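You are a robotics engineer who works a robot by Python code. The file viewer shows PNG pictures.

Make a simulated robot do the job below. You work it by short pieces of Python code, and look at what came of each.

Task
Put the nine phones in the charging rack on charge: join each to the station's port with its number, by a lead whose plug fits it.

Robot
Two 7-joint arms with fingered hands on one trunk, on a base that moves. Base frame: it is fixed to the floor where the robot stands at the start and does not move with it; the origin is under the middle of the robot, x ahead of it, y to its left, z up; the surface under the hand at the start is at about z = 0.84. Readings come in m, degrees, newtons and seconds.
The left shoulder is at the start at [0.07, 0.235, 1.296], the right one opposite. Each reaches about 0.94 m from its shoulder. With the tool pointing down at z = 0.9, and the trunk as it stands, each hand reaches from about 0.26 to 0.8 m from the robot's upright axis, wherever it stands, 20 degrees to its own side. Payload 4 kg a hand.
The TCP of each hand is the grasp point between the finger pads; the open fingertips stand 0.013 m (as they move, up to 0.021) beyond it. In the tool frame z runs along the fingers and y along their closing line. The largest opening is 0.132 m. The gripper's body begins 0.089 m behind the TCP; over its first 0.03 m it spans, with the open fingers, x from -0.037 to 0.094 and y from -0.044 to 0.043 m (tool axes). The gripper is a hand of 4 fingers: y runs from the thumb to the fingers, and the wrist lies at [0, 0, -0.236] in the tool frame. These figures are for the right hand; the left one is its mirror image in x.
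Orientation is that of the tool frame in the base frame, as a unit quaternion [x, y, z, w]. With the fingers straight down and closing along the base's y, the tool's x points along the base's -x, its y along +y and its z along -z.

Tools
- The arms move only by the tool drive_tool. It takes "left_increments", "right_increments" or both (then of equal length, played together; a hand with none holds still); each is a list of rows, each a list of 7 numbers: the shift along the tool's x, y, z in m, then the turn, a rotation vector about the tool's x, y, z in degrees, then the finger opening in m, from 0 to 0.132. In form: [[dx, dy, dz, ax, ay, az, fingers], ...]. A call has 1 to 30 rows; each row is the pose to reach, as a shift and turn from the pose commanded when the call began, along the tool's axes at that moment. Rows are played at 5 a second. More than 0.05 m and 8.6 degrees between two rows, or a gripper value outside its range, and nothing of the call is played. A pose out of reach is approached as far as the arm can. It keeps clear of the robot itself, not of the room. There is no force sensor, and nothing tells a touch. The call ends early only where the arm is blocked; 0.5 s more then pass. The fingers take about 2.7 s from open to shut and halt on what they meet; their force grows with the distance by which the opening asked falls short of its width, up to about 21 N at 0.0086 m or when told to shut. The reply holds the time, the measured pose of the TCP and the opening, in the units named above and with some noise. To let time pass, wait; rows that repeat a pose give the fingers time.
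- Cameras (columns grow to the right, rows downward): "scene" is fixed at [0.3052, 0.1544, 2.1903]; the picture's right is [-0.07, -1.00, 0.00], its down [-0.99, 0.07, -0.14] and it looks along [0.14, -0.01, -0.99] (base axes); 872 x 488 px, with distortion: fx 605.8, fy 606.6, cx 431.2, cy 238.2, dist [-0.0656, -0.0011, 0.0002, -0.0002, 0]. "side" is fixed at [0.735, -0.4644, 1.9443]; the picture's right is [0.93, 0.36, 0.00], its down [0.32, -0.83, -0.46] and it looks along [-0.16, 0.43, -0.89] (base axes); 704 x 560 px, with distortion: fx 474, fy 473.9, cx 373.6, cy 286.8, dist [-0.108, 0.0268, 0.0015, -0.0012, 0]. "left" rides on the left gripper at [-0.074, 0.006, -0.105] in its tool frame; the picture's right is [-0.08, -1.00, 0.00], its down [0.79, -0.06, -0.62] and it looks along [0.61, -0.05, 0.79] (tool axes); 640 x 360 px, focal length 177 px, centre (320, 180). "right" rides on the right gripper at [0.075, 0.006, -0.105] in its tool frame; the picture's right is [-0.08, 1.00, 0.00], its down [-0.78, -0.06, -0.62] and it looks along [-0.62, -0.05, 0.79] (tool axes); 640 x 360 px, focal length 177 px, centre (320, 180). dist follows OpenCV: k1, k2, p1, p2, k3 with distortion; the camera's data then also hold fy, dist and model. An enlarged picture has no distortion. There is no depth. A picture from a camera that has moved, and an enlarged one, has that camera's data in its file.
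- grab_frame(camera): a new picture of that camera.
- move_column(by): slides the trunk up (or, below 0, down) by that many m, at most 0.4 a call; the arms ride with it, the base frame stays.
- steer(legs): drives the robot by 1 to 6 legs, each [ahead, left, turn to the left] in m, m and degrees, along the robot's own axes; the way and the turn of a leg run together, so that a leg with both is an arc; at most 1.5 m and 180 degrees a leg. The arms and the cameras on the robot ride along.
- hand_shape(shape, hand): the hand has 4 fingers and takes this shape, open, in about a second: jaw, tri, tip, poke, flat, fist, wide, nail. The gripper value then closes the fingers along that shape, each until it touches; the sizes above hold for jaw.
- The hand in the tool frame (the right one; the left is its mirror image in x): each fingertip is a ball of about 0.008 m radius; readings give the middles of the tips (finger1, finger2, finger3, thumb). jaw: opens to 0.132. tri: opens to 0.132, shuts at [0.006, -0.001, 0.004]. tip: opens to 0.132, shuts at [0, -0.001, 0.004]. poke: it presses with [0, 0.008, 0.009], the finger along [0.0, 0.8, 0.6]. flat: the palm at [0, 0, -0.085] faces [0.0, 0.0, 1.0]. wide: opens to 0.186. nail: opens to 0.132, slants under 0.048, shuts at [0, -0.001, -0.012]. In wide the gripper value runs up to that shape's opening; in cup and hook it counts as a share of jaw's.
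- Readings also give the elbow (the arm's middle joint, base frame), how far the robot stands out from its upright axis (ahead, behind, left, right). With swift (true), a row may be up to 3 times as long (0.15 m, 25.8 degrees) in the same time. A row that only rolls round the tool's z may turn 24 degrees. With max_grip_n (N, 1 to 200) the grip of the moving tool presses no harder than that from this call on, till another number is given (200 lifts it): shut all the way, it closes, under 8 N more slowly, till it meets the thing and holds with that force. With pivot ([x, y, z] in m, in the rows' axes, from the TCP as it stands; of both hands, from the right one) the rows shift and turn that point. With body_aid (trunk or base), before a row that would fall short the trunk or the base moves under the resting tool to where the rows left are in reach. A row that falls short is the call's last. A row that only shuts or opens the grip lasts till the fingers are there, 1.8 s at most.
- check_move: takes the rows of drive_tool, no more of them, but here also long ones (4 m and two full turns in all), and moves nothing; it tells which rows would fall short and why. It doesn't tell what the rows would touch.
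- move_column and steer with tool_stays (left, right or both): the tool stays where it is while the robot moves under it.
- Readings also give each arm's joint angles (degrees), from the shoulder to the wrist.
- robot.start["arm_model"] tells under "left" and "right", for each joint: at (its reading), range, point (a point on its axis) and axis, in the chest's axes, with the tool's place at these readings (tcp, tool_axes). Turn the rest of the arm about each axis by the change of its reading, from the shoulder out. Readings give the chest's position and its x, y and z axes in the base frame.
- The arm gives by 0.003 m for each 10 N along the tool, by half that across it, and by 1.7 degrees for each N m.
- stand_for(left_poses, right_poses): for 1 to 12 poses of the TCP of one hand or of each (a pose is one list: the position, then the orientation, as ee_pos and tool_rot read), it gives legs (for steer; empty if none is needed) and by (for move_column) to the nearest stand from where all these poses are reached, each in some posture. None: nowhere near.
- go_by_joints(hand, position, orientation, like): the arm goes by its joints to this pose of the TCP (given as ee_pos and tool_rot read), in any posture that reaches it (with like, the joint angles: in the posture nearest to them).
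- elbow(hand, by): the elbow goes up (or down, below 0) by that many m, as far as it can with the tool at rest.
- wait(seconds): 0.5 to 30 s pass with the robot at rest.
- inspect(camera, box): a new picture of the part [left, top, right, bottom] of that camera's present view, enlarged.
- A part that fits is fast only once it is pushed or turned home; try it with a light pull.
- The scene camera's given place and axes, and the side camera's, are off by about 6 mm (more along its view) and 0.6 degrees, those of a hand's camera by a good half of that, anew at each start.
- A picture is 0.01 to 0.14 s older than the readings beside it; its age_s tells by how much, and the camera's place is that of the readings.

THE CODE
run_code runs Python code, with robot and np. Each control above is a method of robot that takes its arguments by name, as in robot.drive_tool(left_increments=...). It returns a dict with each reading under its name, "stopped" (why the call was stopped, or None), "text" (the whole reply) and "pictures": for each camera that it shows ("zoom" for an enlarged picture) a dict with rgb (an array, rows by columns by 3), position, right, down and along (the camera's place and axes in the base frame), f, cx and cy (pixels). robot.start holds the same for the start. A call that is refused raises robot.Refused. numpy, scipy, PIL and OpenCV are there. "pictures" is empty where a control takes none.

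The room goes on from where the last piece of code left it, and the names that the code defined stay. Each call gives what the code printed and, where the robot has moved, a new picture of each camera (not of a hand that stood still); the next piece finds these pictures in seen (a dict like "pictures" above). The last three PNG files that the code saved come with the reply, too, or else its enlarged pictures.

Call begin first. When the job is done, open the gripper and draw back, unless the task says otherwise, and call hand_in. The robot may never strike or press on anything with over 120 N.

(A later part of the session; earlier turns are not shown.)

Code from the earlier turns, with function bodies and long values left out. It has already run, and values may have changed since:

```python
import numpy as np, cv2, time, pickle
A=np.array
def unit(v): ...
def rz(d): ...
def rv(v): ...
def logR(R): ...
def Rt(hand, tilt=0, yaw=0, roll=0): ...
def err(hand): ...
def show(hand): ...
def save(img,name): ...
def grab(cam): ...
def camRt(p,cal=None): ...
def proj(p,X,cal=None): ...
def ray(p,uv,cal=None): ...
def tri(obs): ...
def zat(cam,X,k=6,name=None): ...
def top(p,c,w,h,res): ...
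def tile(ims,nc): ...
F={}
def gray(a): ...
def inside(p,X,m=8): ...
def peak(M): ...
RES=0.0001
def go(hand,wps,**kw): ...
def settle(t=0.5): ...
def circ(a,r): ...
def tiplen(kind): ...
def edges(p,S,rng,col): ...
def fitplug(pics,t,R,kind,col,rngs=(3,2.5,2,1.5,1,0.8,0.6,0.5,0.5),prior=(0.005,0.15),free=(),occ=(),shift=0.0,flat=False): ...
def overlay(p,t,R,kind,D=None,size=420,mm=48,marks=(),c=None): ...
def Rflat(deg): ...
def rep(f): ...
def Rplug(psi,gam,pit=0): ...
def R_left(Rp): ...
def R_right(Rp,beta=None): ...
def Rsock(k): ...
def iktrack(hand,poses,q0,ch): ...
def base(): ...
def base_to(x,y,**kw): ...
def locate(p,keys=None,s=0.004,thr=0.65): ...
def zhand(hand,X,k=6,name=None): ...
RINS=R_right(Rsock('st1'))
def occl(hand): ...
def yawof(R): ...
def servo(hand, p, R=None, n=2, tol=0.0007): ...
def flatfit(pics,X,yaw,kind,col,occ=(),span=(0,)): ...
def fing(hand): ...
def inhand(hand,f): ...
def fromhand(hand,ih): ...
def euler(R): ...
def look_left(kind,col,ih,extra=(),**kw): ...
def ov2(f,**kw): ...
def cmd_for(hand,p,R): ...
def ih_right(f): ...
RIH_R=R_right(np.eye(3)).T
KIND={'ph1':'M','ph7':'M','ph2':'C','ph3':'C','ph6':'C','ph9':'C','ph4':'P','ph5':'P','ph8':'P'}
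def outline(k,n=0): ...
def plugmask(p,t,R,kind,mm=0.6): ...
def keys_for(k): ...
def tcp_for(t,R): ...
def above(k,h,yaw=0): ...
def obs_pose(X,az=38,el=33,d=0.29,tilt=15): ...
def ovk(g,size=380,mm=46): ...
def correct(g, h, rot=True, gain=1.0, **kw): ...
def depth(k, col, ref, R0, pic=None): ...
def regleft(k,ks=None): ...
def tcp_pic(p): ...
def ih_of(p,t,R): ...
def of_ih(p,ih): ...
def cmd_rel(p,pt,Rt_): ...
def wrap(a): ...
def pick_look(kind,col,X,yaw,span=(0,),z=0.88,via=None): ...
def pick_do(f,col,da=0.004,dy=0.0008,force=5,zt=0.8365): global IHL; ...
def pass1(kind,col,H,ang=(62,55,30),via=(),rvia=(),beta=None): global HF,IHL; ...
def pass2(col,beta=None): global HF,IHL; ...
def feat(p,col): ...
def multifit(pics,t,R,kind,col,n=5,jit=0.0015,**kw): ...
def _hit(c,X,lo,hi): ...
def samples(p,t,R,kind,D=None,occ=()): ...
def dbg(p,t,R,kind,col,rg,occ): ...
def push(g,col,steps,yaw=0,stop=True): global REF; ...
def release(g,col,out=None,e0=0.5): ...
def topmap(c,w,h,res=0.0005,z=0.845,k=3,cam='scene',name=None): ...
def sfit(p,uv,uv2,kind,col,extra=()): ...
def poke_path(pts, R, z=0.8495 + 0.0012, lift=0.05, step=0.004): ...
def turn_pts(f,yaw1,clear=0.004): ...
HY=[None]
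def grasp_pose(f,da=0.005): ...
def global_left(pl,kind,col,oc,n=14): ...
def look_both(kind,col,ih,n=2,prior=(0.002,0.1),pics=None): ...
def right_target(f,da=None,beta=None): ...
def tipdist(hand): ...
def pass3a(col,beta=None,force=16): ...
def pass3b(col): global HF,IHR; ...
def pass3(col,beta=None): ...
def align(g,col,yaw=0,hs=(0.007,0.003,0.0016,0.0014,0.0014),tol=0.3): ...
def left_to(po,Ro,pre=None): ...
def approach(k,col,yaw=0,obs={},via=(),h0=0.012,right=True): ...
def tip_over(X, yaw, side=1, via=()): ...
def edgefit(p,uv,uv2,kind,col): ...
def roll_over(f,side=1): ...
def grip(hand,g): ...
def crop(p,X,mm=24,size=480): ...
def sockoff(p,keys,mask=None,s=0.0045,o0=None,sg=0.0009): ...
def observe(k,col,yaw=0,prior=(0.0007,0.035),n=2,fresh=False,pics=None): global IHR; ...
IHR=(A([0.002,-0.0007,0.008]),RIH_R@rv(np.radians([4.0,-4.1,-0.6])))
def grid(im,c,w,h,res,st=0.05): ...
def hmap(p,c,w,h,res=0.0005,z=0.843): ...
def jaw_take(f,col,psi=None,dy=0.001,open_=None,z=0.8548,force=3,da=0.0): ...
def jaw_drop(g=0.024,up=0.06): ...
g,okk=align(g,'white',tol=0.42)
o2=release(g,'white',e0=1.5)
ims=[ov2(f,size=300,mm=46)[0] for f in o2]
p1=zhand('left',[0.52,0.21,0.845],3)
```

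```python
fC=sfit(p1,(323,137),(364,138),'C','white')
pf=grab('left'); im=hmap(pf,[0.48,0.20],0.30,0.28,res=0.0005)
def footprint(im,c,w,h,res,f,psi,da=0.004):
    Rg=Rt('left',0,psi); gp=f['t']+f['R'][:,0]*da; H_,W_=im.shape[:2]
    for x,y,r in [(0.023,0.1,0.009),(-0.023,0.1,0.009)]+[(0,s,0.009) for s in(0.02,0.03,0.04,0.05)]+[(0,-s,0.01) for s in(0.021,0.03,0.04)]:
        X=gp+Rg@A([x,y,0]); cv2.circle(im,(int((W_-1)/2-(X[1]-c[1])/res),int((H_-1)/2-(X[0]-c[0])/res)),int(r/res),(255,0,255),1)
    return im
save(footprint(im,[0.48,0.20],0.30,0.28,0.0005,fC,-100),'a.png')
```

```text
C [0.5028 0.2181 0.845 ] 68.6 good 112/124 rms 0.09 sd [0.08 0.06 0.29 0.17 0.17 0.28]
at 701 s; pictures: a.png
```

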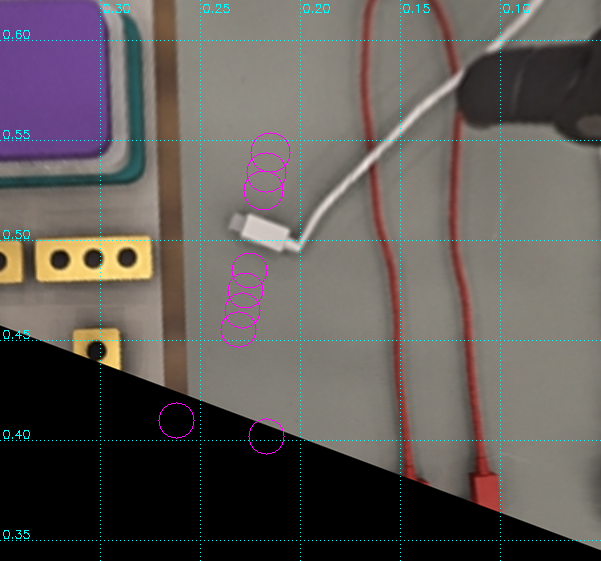

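```python
HY[0]=-103
grip('left',0.022)
Rg=Rt('left',0,-103)
go('left',[([0.504,0.222,0.95],Rt('left',0,-70)),([0.504,0.222,0.92],Rg),([0.504,0.222,0.88],Rg)])
pl=zhand('left',fC['t'],4); f=flatfit([pl],fC['t'],68.6,'C','white',occ=occl('left')); f['pics']=[pl]; f['sh']=np.zeros((1,3)); print(f['t'],yawof(f['R']),rep(f))
ims=pick_do(f,'white',zt=0.836); save(tile(ims,2),'a.png'); HY[0]=None
```

```text
[0.5007 0.2167 0.8454] 68.53420287235346 good 91/95 rms 0.07 sd [0.04 0.14 0.24 0.17 0.17 0.19]
fine [0.1113 1.5567] good 95/96 rms 0.06 sd [0.04 0.13 0.22 0.17 0.16 0.17] zerr -0.6
pos [0.5041, 0.2202, 0.8367] f2 [-0.0002, 0.0193, -0.0109] th [-0.0001, -0.0198, -0.0131] gap 0.0227
pos [0.5014, 0.2191, 0.8524] f2 [0.0003, 0.0102, -0.0111] th [-0.0002, -0.0157, -0.0133] gap 0.0088
in hand [ 5.5388 -1.418  -8.1974] [ 0.1  0.2 -7.4] good 61/66 rms 0.07 sd [0.1  0.55 0.69 1.15 0.9  0.29]
at 712 s; pictures: scene, left, side, a.png
```

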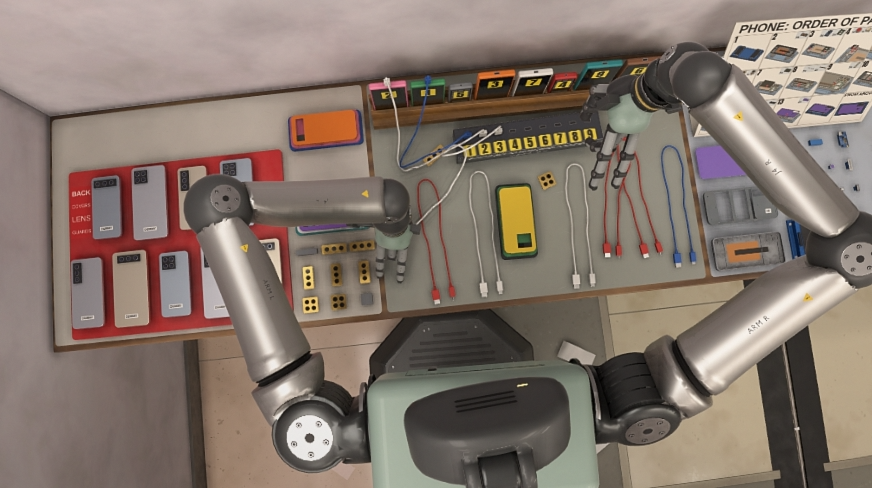

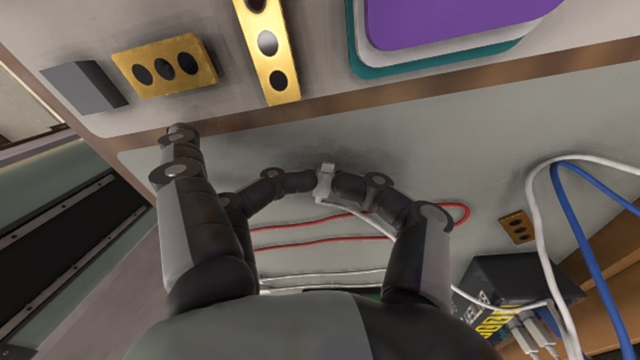

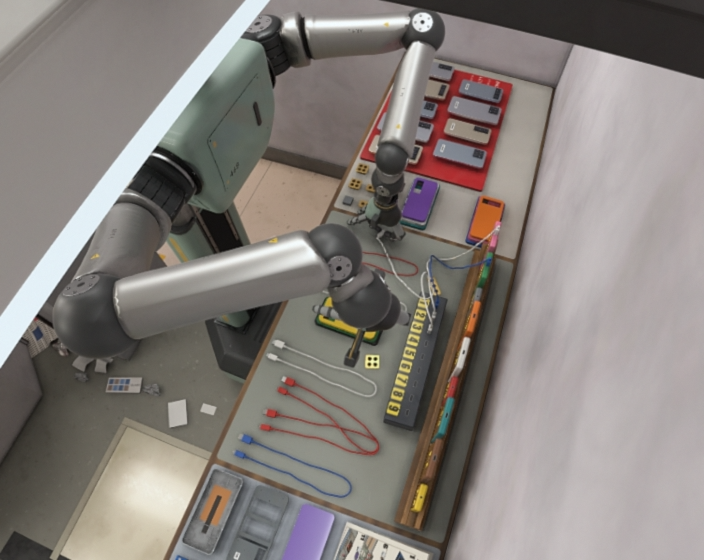

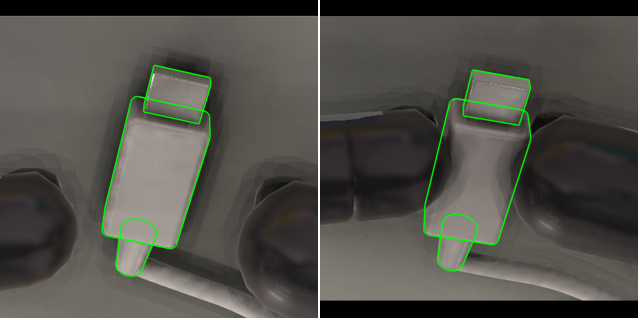

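```python
ims=pass1('C','white',[0.62,0.18,1.14],via=[([0.53,0.21,0.97],Rt('left',0,-105)),([0.59,0.19,1.08],R_left(Rplug(66,30,15)))],rvia=[([0.62,-0.04,1.17],RINS)])
ims+=pass2('white'); save(tile(ims,2),'a.png')
```

```text
pos [0.6187, 0.1797, 1.139] f2 [0.0003, 0.0102, -0.0111] th [-0.0007, -0.0148, -0.0129] gap 0.0088
good 84/113 rms 0.10 sd [0.6  0.67 0.69 0.52 0.29 0.45] [ 5.3379 -1.9546 -8.2373] [ 7.2 -1.  -8.8] [ 0.5856 -0.4965 -0.7804]
good 107/129 rms 0.08 sd [0.56 0.62 0.64 0.55 0.24 0.21] [ 5.8929 -1.52   -7.3541] [ 0.2 -0.6 -6.1] [ 1.1695 -1.4304 -0.9633]
to go [ 1.0977  0.9938 20.0388] [-2.8879 -2.59   -6.0739]
at 720 s; pictures: scene, right, left, side, a.png
```

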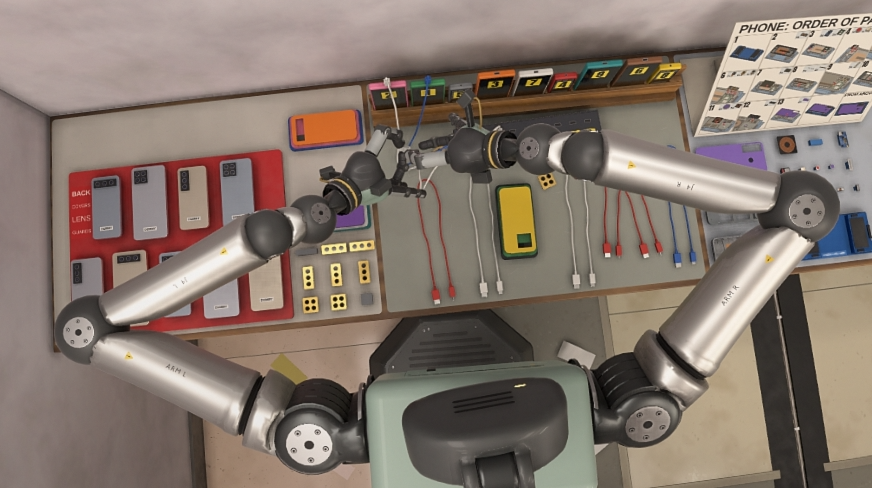

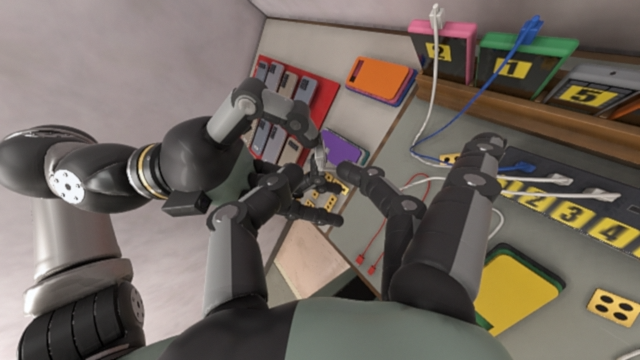

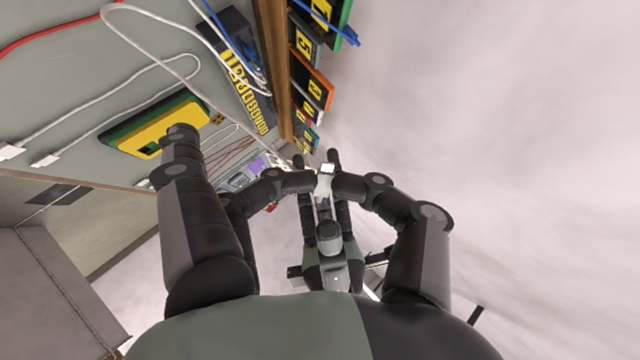

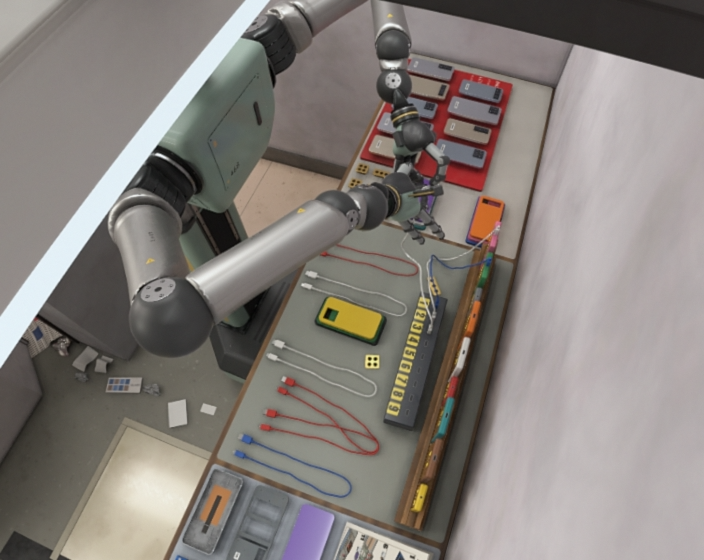

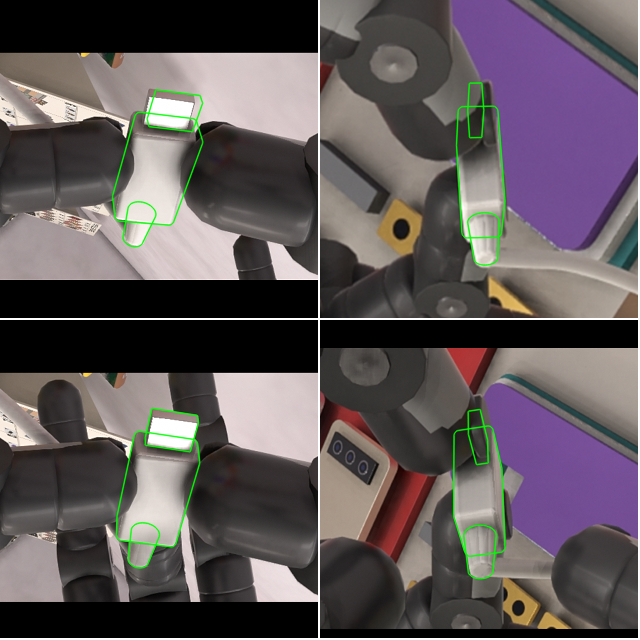

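```python
ims=pass3('white'); save(tile(ims,2),'a.png')
```

```text
pos [0.6121, 0.1726, 1.1517] f2 [0.0006, 0.0084, 0.0047] th [0.0007, -0.0105, 0.0033] gap 0.0042
pos [0.6119, 0.1727, 1.1519] f2 [0.0006, 0.0084, 0.0047] th [0.0007, -0.0105, 0.0033] gap 0.0043
right holds good 99/130 rms 0.09 sd [0.71 0.94 0.85 0.84 0.32 0.31] [ 0.7053 -1.9546  9.9138] [ 3.7 -2.5 -0.5]
at 726 s; pictures: scene, right, left, side, a.png
```

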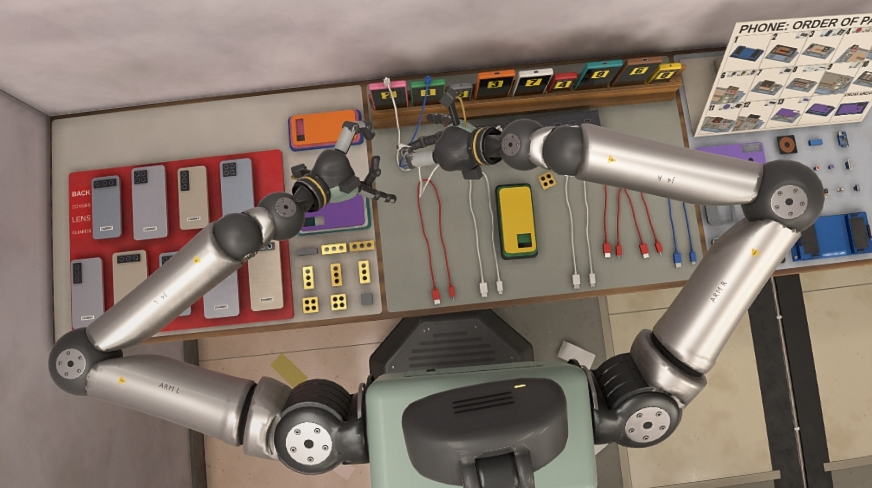

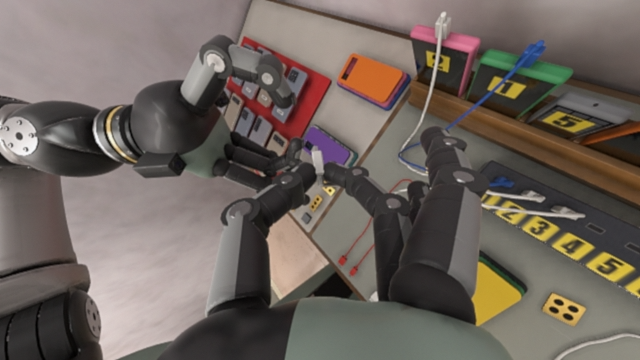

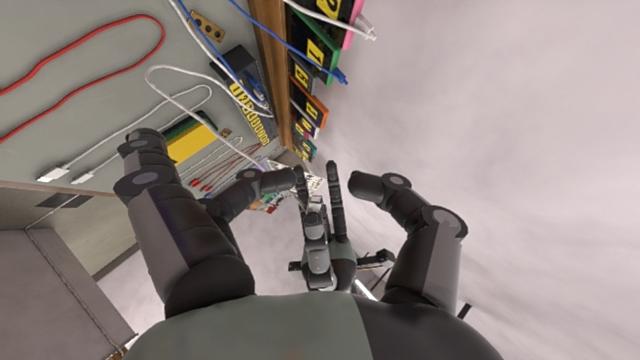

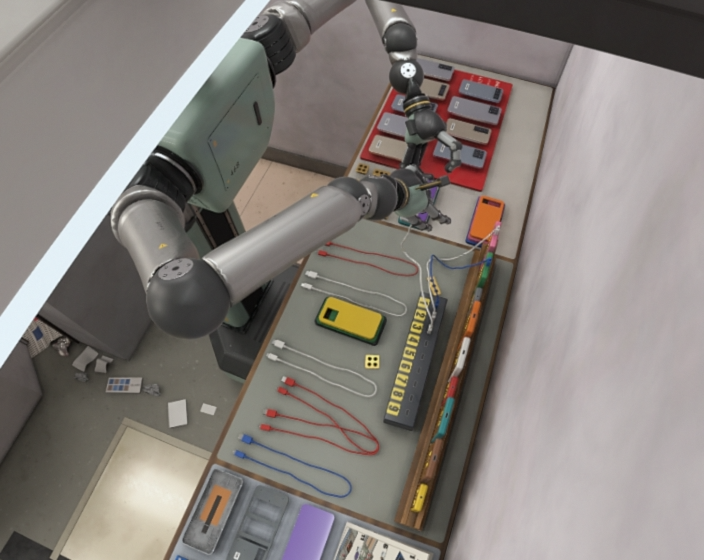

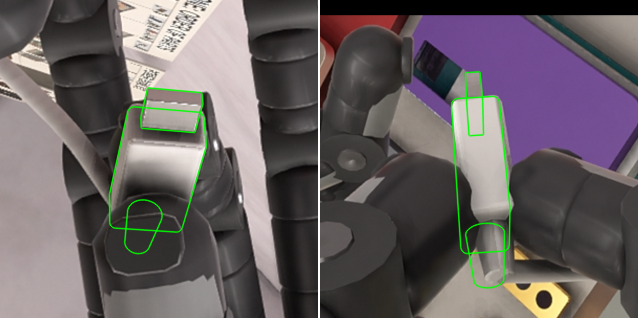

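```python
g=approach('ph3','white',obs=dict(az=48,el=33,d=0.30),via=[([0.64,0.09,1.16],None)]); save(tile(ovk(g),2),'a.png'); show('right')
```

```text
pos [0.7937, -0.0135, 1.0843] f2 [0.0006, 0.0084, 0.0047] th [0.0007, -0.0105, 0.0033] gap 0.0043
ph3 h 13.49 w 0.67 n 1.06 | ang [ 0.9 -3.6 -1. ] | 116/160 ray 0.03 sock [0.58 0.75] off [-0.9  0.5] [-1.3 -0.1] | ih [ 1.2 -1.1  9.4] [ 4.6 -5.8 -1.8] | err [-1.   1.3  2.8]
right pos [0.7932, -0.0122, 1.0677] err [-1.   1.3  2.8] [ 0.18 -0.06 -0.01] gap 0.0043 q [111.0, 10.0, -130.2, 47.7, -61.7, 57.6, -48.5] elb [0.4992, -0.1685, 1.3758]
at 741 s; pictures: scene, right, left, side, a.png
```

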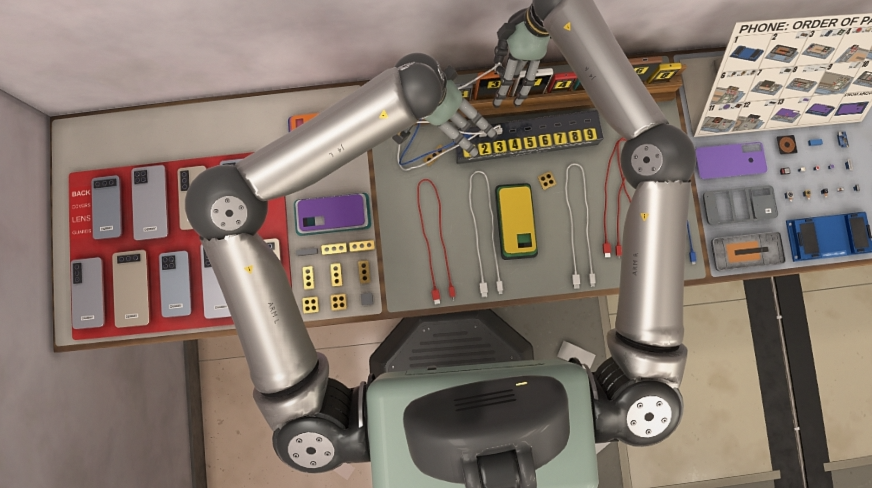

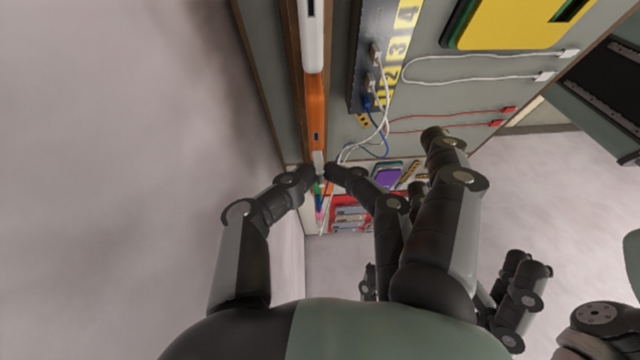

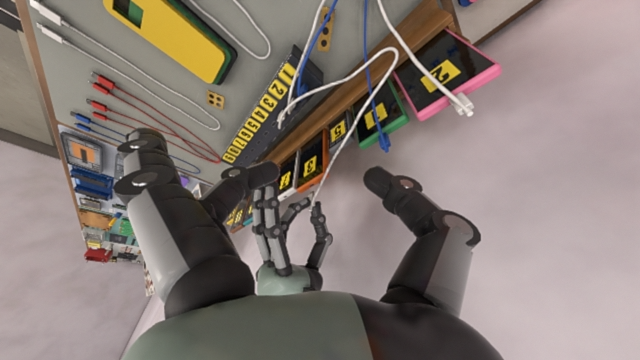

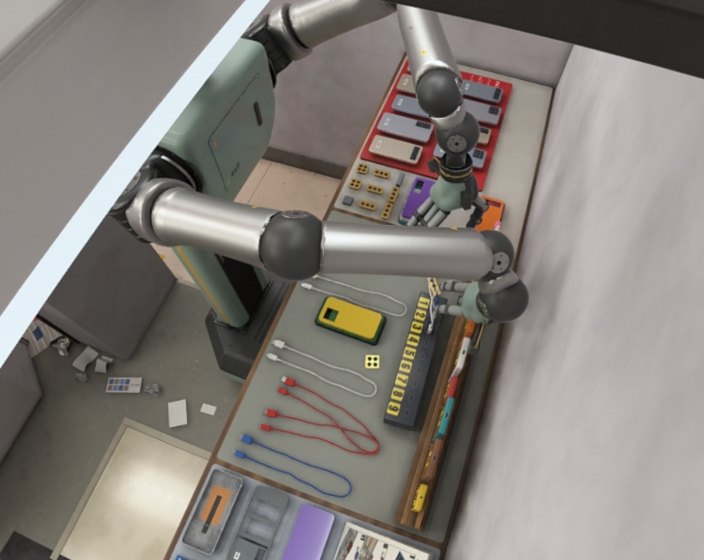

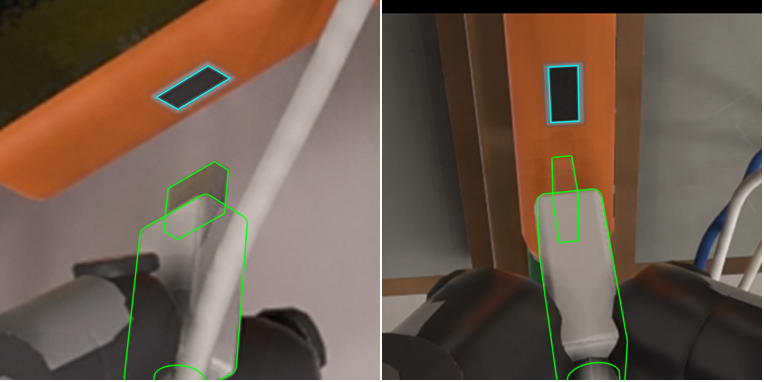

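```python
po,Ro=obs_pose(F['ph3']+[0,0,0.015],az=34,el=33,d=0.30); go('left',[(po,Ro)],step=0.015); settle()
g=observe('ph3','white',prior=(0.002,0.1),n=4); ims=ovk(g,size=300,mm=40)
g,okk=align(g,'white',tol=0.42); print(okk); ims+=ovk(g,size=300,mm=30); e0=err('right')[0][2]
save(tile(ims,4),'a.png')
```

```text
ph3 h 13.41 w 0.61 n 1.03 | ang [ 1.  -3.7 -0.7] | 105/162 ray 0.03 sock [0.48 0.72] off [-1.9  0.4] [-1.3 -0.1] | ih [ 0.8 -1.  10.1] [ 4.7 -6.1 -1.6] | err [-1.   1.1  2.8]
ph3 h 6.18 w 0.31 n 0.41 | ang [0.4 0.6 0.5] | 106/169 ray 0.14 sock [0.46 0.51] off [ 0.8 -0.1] [-1.  -1.7] | ih [ 0.9 -1.1 10. ] [ 4.9 -5.9 -1.9] | err [-0.2  1.   1.4]
ph3 h 6.62 w -0.23 n 0.98 | ang [-0.   0.7  1.8] | 63/166 ray 0.36 sock [0.52 0.18] off [ 1.  -0.3] [ 0.  -1.6] | ih [ 0.9 -1.1 10. ] [ 4.9 -5.9 -1.9] | err [-0.6  0.6  1.9]
doubtful fit
False
at 746 s; pictures: scene, right, left, side, a.png
```

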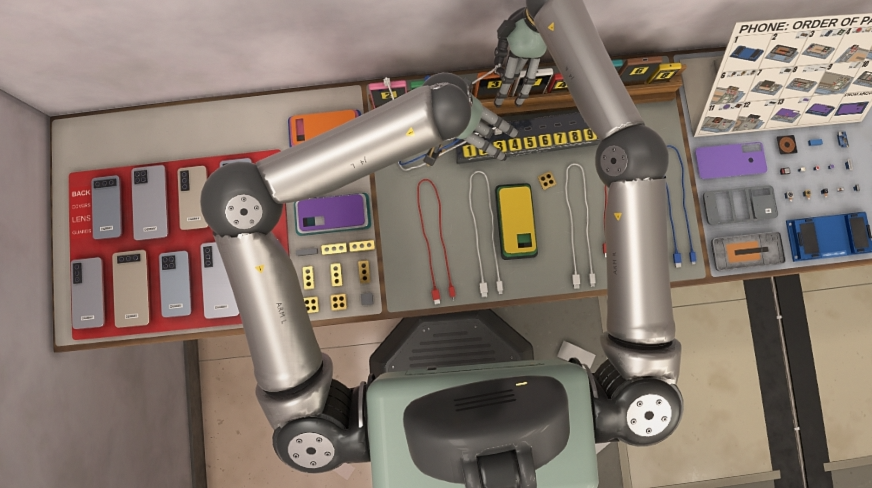

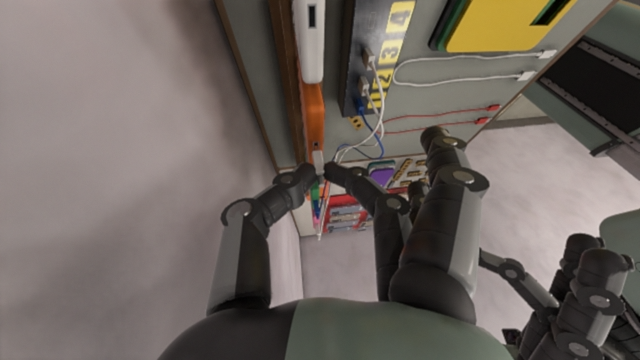

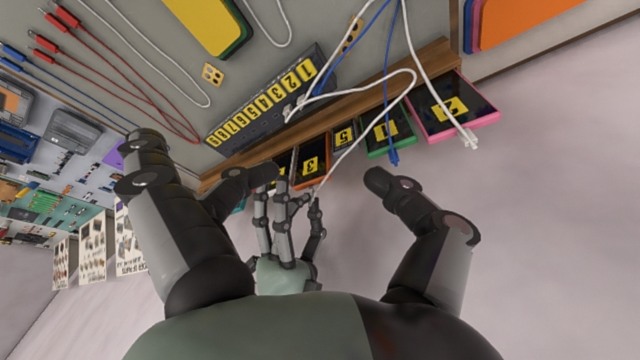

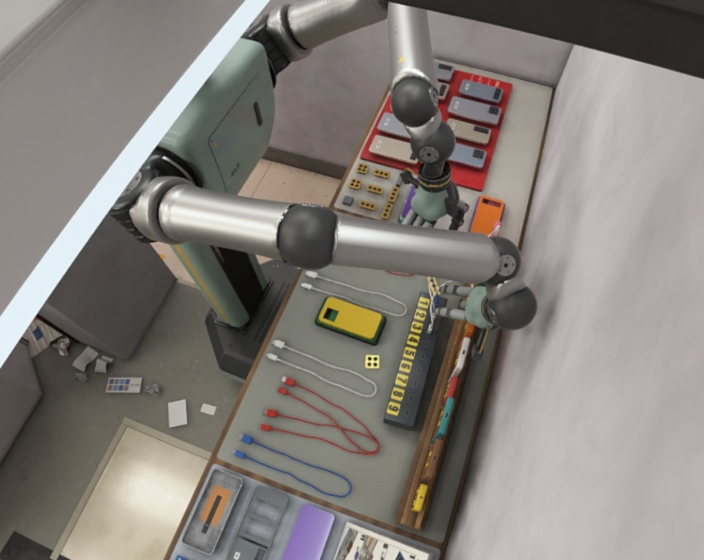

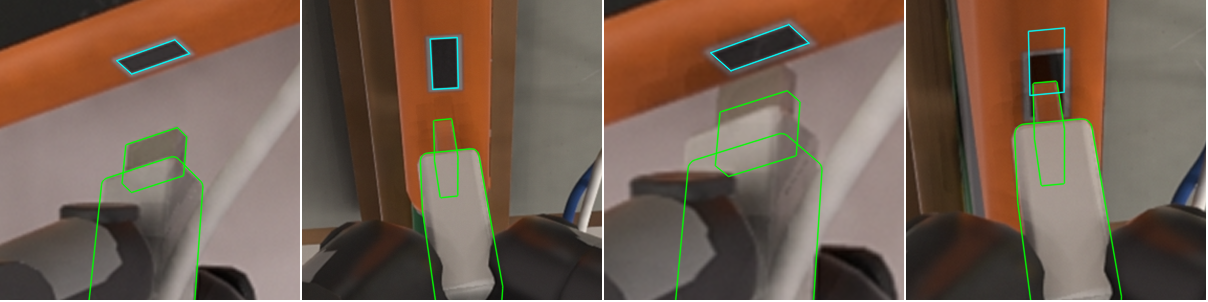

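```python
src='''
def sockmap(p,keys,mask=None,s=0.0045):
    n=int(s/RES); o=np.arange(-n,n+1); tot=np.zeros((2*n+1,2*n+1))
    for wk,k in keys:
        if not inside(p,F[k],5): continue
        g=np.sqrt(gray(top(p,F[k],0.034,0.026,RES))+10); g=cv2.GaussianBlur(g,(0,0),1.0)
        gy,gx=np.gradient(g); H_,W_=g.shape
        q=dict(p); q['rgb']=np.where(mask>0,0,255).astype(np.uint8) if mask is not None else np.full(p['rgb'].shape[:2],255,np.uint8)
        vis=cv2.erode((top(q,F[k],0.034,0.026,RES)>250).astype(np.uint8),np.ones((5,5),np.uint8)); gx*=vis; gy*=vis
        P,N=outline(k,1)
        for X,nn in zip(P,N):
            d=(X-F[k])/RES; u=-d[1]+(W_-1)/2; v=-d[0]+(H_-1)/2
            G=(-nn[1]*gx-nn[0]*gy).astype(np.float32)
            tot+=wk*np.tanh(cv2.getRectSubPix(G,(2*n+1,2*n+1),(u,v))/0.8)/len(P)
    offs=np.stack([-o[:,None]*RES+0*o[None],-o[None]*RES+0*o[:,None],np.zeros(tot.shape)],-1)
    return tot,offs

def refine_peak(tot,offs,i0,j0,r=3):
    M=np.zeros_like(tot); M[max(0,i0-r):i0+r+1,max(0,j0-r):j0+r+1]=1
    i,j,c=peak(np.where(M>0,tot,0)); return A([-j*RES,-i*RES,0]),c

def slide_fit(p,t,R,kind,col,oc,rng=0.0032,pr=0.02):
    Rc,tc=camRt(p); best=None; u=unit(t-tc); v=unit(R[:,0]-u*(R[:,0]@u)); h=np.cross(u,v)
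    for a in np.arange(-rng,rng+1e-6,0.0016):
        for b in(-0.0016,0,0.0016):
            f=fitplug([p],t+a*v+b*h,R,kind,col,occ=oc,prior=(0.0015,pr),rngs=(1.1,0.7,0.5))
            sc=f['score']-0.25*((np.linalg.norm(np.cross(f['t']-t,u))/0.0015)**2)
            if best is None or sc>best[0]: best=(sc,f)
    return best[1]

def observe(k,col,yaw=0,prior=(0.0007,0.035),n=2,fresh=False,pics=None):
    global IHR
    fresh=fresh or prior[0]>0.0015
    kind=KIND[k]; t,R=fromhand('right',IHR); mid=(t-R[:,0]*0.011+F[k])/2
    pics=pics or [zhand('left',mid,6),zhand('right',mid,6 if t[2]-F[k][2]<0.036 else 4.5)]; oc=occl('right')
    t,R=of_ih(pics[1],IHR)
    if fresh: f=multifit(pics,t,R,kind,col,n=n,occ=oc,shift=0.001,prior=prior); t,R=f['t']+f['sh'][1],f['R']; tl=f['t']+f['sh'][0]
    else: tl=t
    fl=slide_fit(pics[0],tl,R,kind,col,oc); u=unit(t-camRt(pics[0])[1]); dl=fl['t']-t; dl-=u*(dl@u)
    pl=dict(pics[0]); pl['position']=A(pl['position'])-dl
    f=fitplug([pl,pics[1]],t,R,kind,col,occ=oc,shift=0.0006,prior=(0.0007,0.035),rngs=(1.0,0.8,0.6,0.5,0.5)); f['sh'][0]+=dl
    maps=[sockmap(p,keys_for(k),plugmask(p,f['t']+s,f['R'],kind,0.4)) for p,s in zip(pics,f['sh'])]
    tot,O=maps[0]; i0,j0=np.unravel_index(np.argmax(tot*np.exp(-0.5*(O**2).sum(-1)/0.004**2)),tot.shape); o0,c0=refine_peak(tot,O,i0,j0)
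    # the right camera's offset must make the two sight lines meet
    (ca,da),(cb,db)=[ray(p,proj(p,f['t']+s)) for p,s in zip(pics,f['sh'])]; m=unit(np.cross(da,db))
    tot,O=maps[1]; gap=((cb-O)-(ca-o0))@m
    i0,j0=np.unravel_index(np.argmax(tot*np.exp(-0.5*(O**2).sum(-1)/0.004**2)*np.exp(-0.5*(gap/0.0009)**2)),tot.shape); o1,c1=refine_peak(tot,O,i0,j0)
    offs=[o0,o1]; cs=[c0,c1]; P2=[]
    for p,off in zip(pics,offs):
        q=dict(p); q['position']=A(p['position'])-off; P2.append(q)
    X,e=tri([(q,proj(p,f['t']+s)) for q,p,s in zip(P2,pics,f['sh'])])
    g=fitplug(P2,X,f['R'],kind,col,occ=oc,shift=0.00015,prior=(0.002,0.035),rngs=(0.8,0.6,0.5,0.5)); g['pics']=P2; g['raw']=pics
    if g['good']>0.5*g['n'] or fresh:
        new=ih_of(pics[1],f['t']+f['sh'][1],f['R']); a=1.0 if fresh else 0.4
        IHR=(IHR[0]+(new[0]-IHR[0])*a,IHR[1]@rv(logR(IHR[1].T@new[1])*a))
    Rs=rz(yaw)@Rsock(k); tip=g['t']+g['R'][:,0]*tiplen(kind); g['tip']=tip; g['Rs']=Rs; g['k']=k
    d=Rsock(k).T@(tip-F[k])*1000; g['d']=d; g['ang']=np.degrees(logR(Rs.T@g['R'])); g['cs']=cs; g['gapray']=e[0]
    print('%s h %.2f w %.2f n %.2f | ang %s | %d/%d ray %.2f sock %s off %s %s | ih %s %s | err %s'%(k,-d[0],d[1],d[2],g['ang'].round(1),g['good'],g['n'],e[0],np.round(cs,2),(offs[0][:2]*1000).round(1),(offs[1][:2]*1000).round(1),(IHR[0]*1000).round(1),euler(RIH_R.T@IHR[1]),err('right')[0]))
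    return g
'''
open('lib30.py','w').write(src); exec(src)
import time; t0=time.time()
g=observe('ph3','white'); print(time.time()-t0); ims=ovk(g,size=460,mm=30)
save(tile(ims,4),'a.png')
```

```text
ph3 h 3.52 w -0.56 n 0.61 | ang [ 0.5  0.2 -0. ] | 101/171 ray 0.06 sock [0.52 0.32] off [ 1.  -0.3] [-0.1  1.9] | ih [ 0.9 -1.1  9.9] [ 4.8 -5.8 -1.6] | err [-0.6  0.6  1.9]
4.323624849319458
at 746 s; pictures: a.png
```

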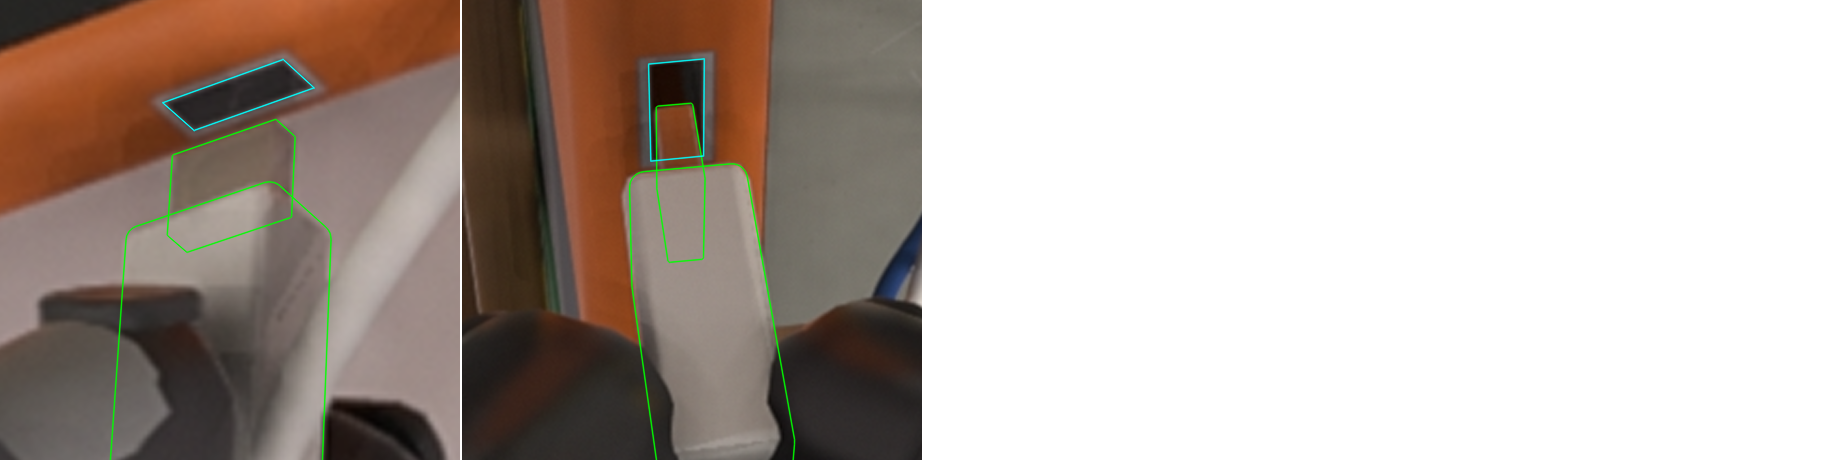

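```python
def align(g,col,yaw=0,hs=(0.007,0.003,0.0018,0.0016,0.0016,0.0016),tol=0.38,rot0=True):
    k=g['k']
    for i,h in enumerate(hs):
        if g['good']<0.5*g['n'] or g['gapray']>0.6 or min(g['cs'])<0.12: print('doubtful fit'); return g,False
        if -g['d'][0]<2.7 and max(abs(g['d'][1]),abs(g['d'][2]))<tol: return g,True
        correct(g,h,rot=(rot0 and (i<1 or (i==1 and abs(g['ang']).max()>2.0))),step=0.004); settle(); g=observe(k,col,yaw)
    return g,max(abs(g['d'][1]),abs(g['d'][2]))<tol+0.1
g,okk=align(g,'white',hs=(0.0018,0.0016,0.0016,0.0016),rot0=False); print(okk); ims=ovk(g,size=300,mm=30); e0=err('right')[0][2]
if okk:
    out=push(g,'white',[0.003,0.003,0.003,0.002,0.0015]); ims+=[ov2(f,size=300,mm=46)[0] for f in out]
save(tile(ims,4),'a.png')
```

```text
ph3 h 1.57 w 0.46 n 0.32 | ang [-0.1  0.7  0.4] | 105/171 ray 0.04 sock [0.34 0.26] off [ 1.1 -0.4] [-0.5 -0.4] | ih [ 1.  -1.1  9.9] [ 4.8 -5.7 -1.3] | err [0.8 1.7 1. ]
ph3 h 1.84 w -0.46 n -0.13 | ang [-0.1  0.5  0.5] | 102/168 ray 0.06 sock [0.36 0.36] off [ 1.1 -0.4] [-1.3  1.3] | ih [ 1.  -1.1  9.8] [ 4.6 -5.7 -1.1] | err [ 0.1 -0.4  1.7]
ph3 h 1.32 w 0.65 n -0.14 | ang [0.1 0.4 0.4] | 95/164 ray 0.12 sock [0.32 0.36] off [ 1.1 -0.3] [-0.5  2.2] | ih [ 1.  -1.1  9.8] [ 4.4 -5.7 -0.9] | err [0.9 0.7 1.2]
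ph3 h 1.45 w -0.37 n 0.40 | ang [-0.4  0.5  0.4] | 93/171 ray 0.04 sock [0.38 0.23] off [ 1.1 -0.4] [-0.5  0.7] | ih [ 1.1 -1.1  9.7] [ 4.2 -5.6 -0.8] | err [-0.   0.7  0.6]
True
ph3 depth 0.74 of 6.5 miss 0.23 ang [0.7 1.7 2.1] 35/73 | cmd z 1.0507 err [0.3 1.1 1.7] gap 0.0044
ph3 depth 1.72 of 6.5 miss 0.18 ang [-0.5  1.2  0.1] 40/71 | cmd z 1.0477 err [0.8 1.  3.5] gap 0.0046
ph3 depth 2.82 of 6.5 miss 0.26 ang [-0.5  1.2  1.7] 36/72 | cmd z 1.0447 err [0.1 1.6 4.5] gap 0.0047
ph3 depth 3.28 of 6.5 miss 0.20 ang [-0.2  1.4  0.5] 42/71 | cmd z 1.0427 err [0.8 1.4 5.9] gap 0.0049
ph3 depth 6.36 of 6.5 miss 0.29 ang [-0.9  0.6  2.9] 45/69 | cmd z 1.0412 err [1.3 0.6 5.4] gap 0.005
at 753 s; pictures: scene, right, side, a.png
```

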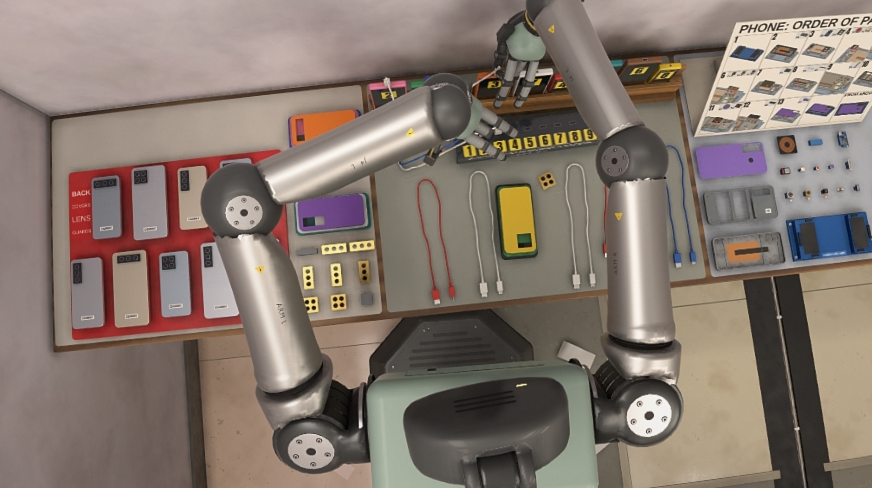

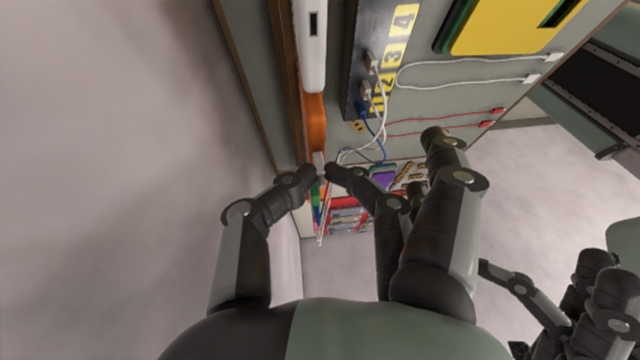

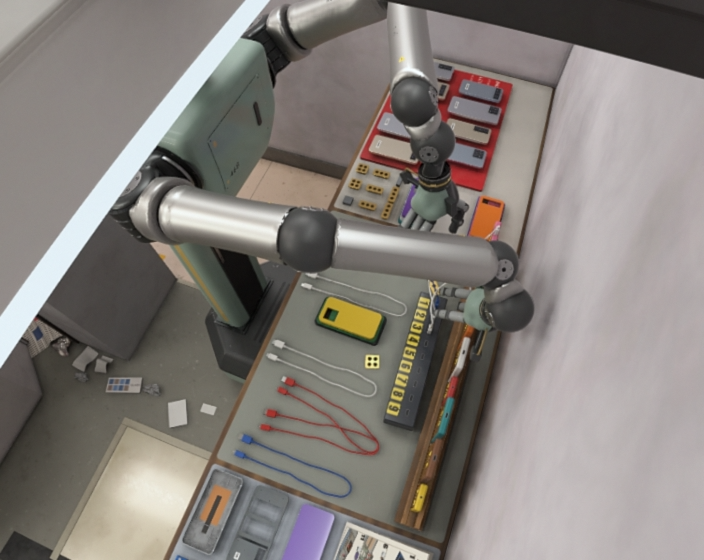

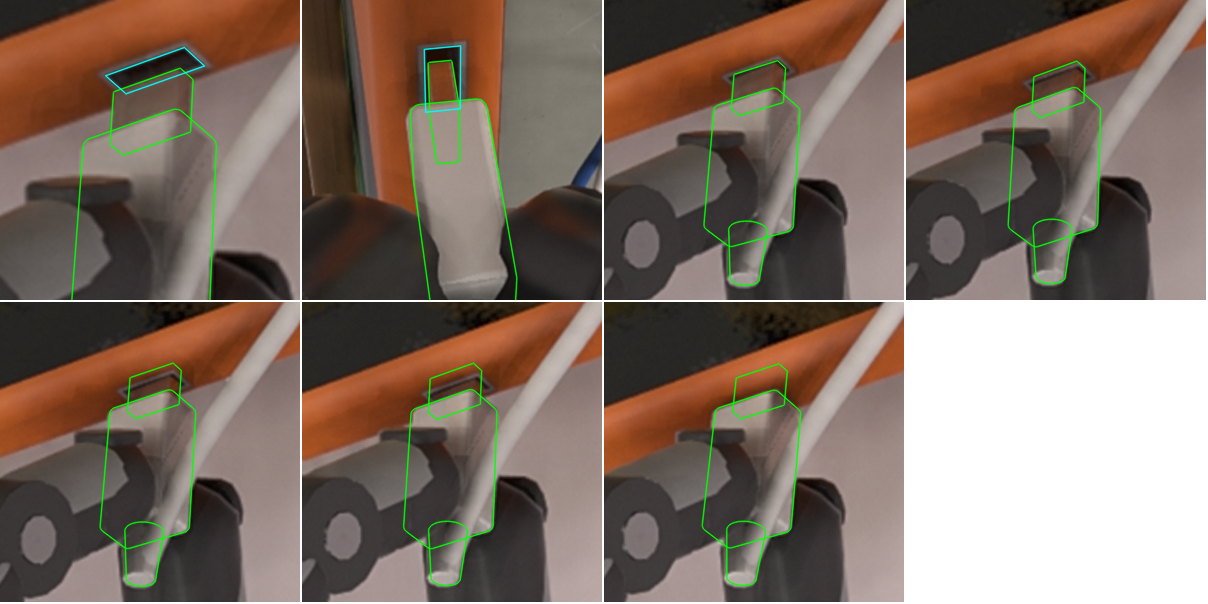

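```python
out=push(g,'white',[0.0012])
o2=release(g,'white',e0=1.2); save(tile([ov2(f,size=300,mm=46)[0] for f in out+o2],4),'b.png')
go('right',[([0.64,-0.16,1.17],RINS)])
go('left',[([0.60,0.17,1.14],Rt('left',10,-25)),([0.50,0.22,1.10],Rt('left',0,-10))])
im,p=topmap([0.58,-0.02],0.56,0.52,res=0.0007,k=2,name='a.png')
```

```text
ph3 depth 6.61 of 6.5 miss 0.15 ang [-0.6  0.6  2.2] 50/69 | cmd z 1.0400 err [1.1 0.6 6.3] gap 0.005
ph3 depth 6.80 of 6.5 miss 0.25 ang [-0.9  1.   0.8] 45/69 | cmd z 1.0454 err [1.1 1.  1.6] gap 0.0049
ph3 depth 6.48 of 6.5 miss 0.09 ang [-0.9  1.   0.6] 42/69 | cmd z 1.0466 err [0.8 2.  0.7] gap 0.0048
ph3 depth 6.82 of 6.5 miss 0.15 ang [-1.1  0.2  1.1] 45/88 | cmd z 1.1346 err [-0.2  1.6  1.7] gap 0.0287
at 766 s; pictures: scene, right, left, side, b.png, a.png
```

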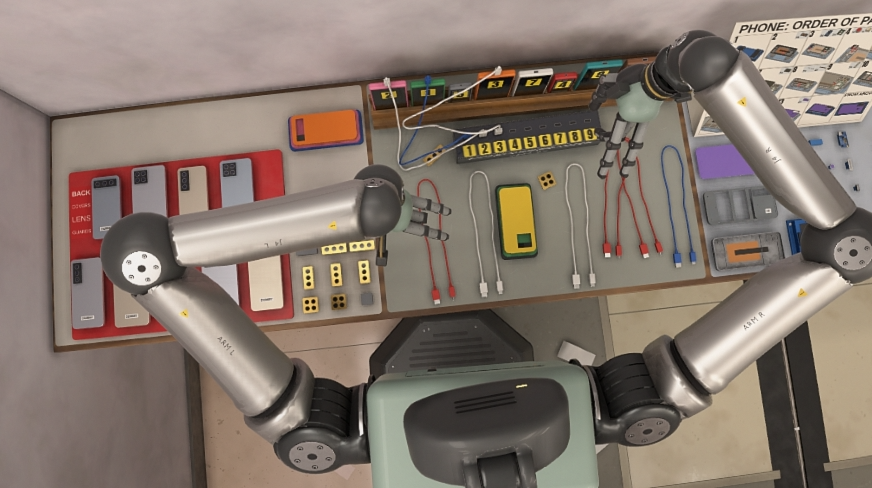

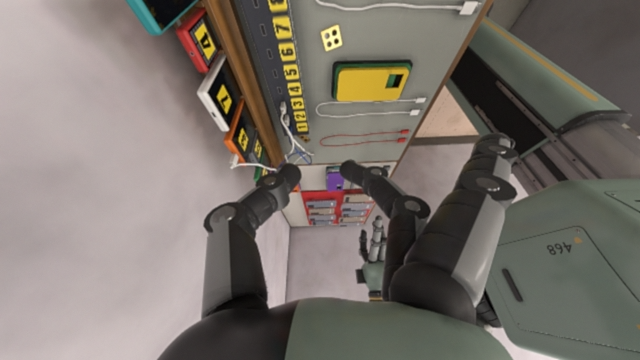

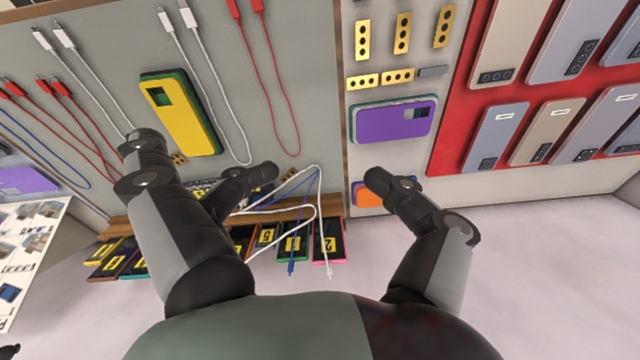

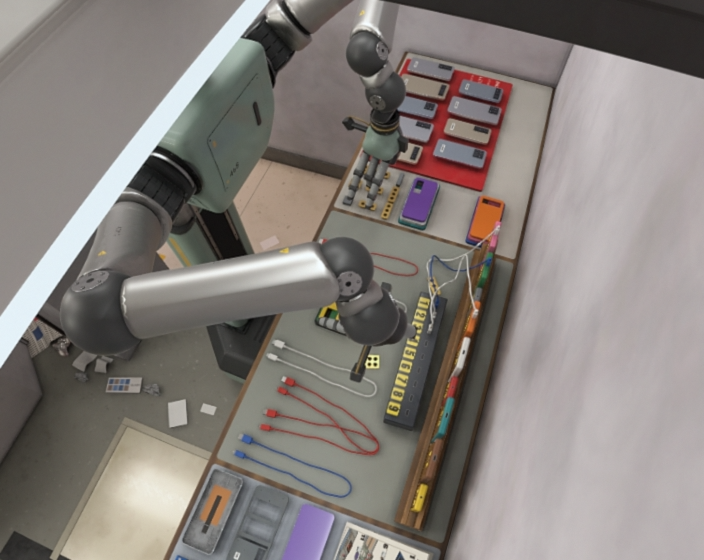

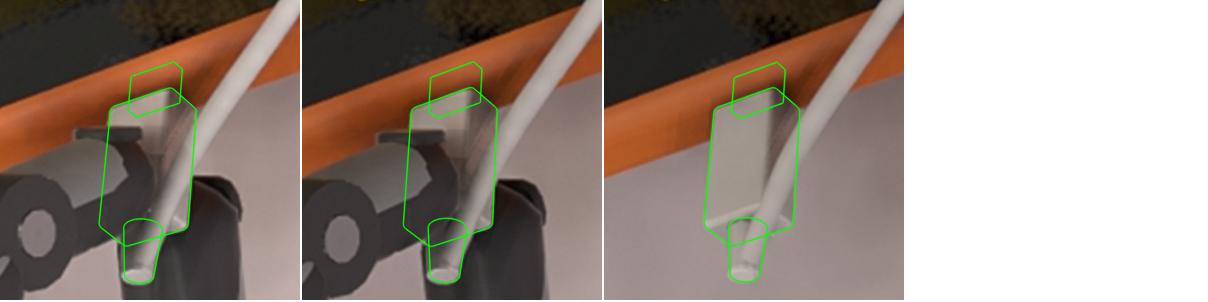

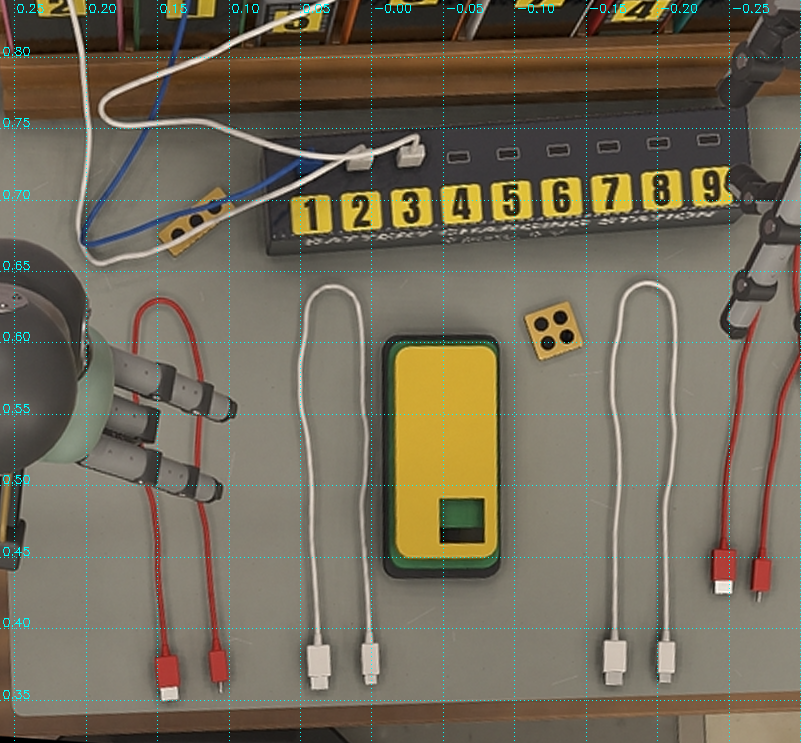

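```python
go('right',[([0.60,-0.02,1.20],RINS)])
im,p=topmap([0.56,-0.31],0.36,0.40,res=0.0005,k=3,name='a.png')
p2=zat('side',[0.60,-0.31,0.845],6); save(p2['rgb'],'b.png')
```

```text
at 768 s; pictures: scene, right, side, a.png, b.png
```

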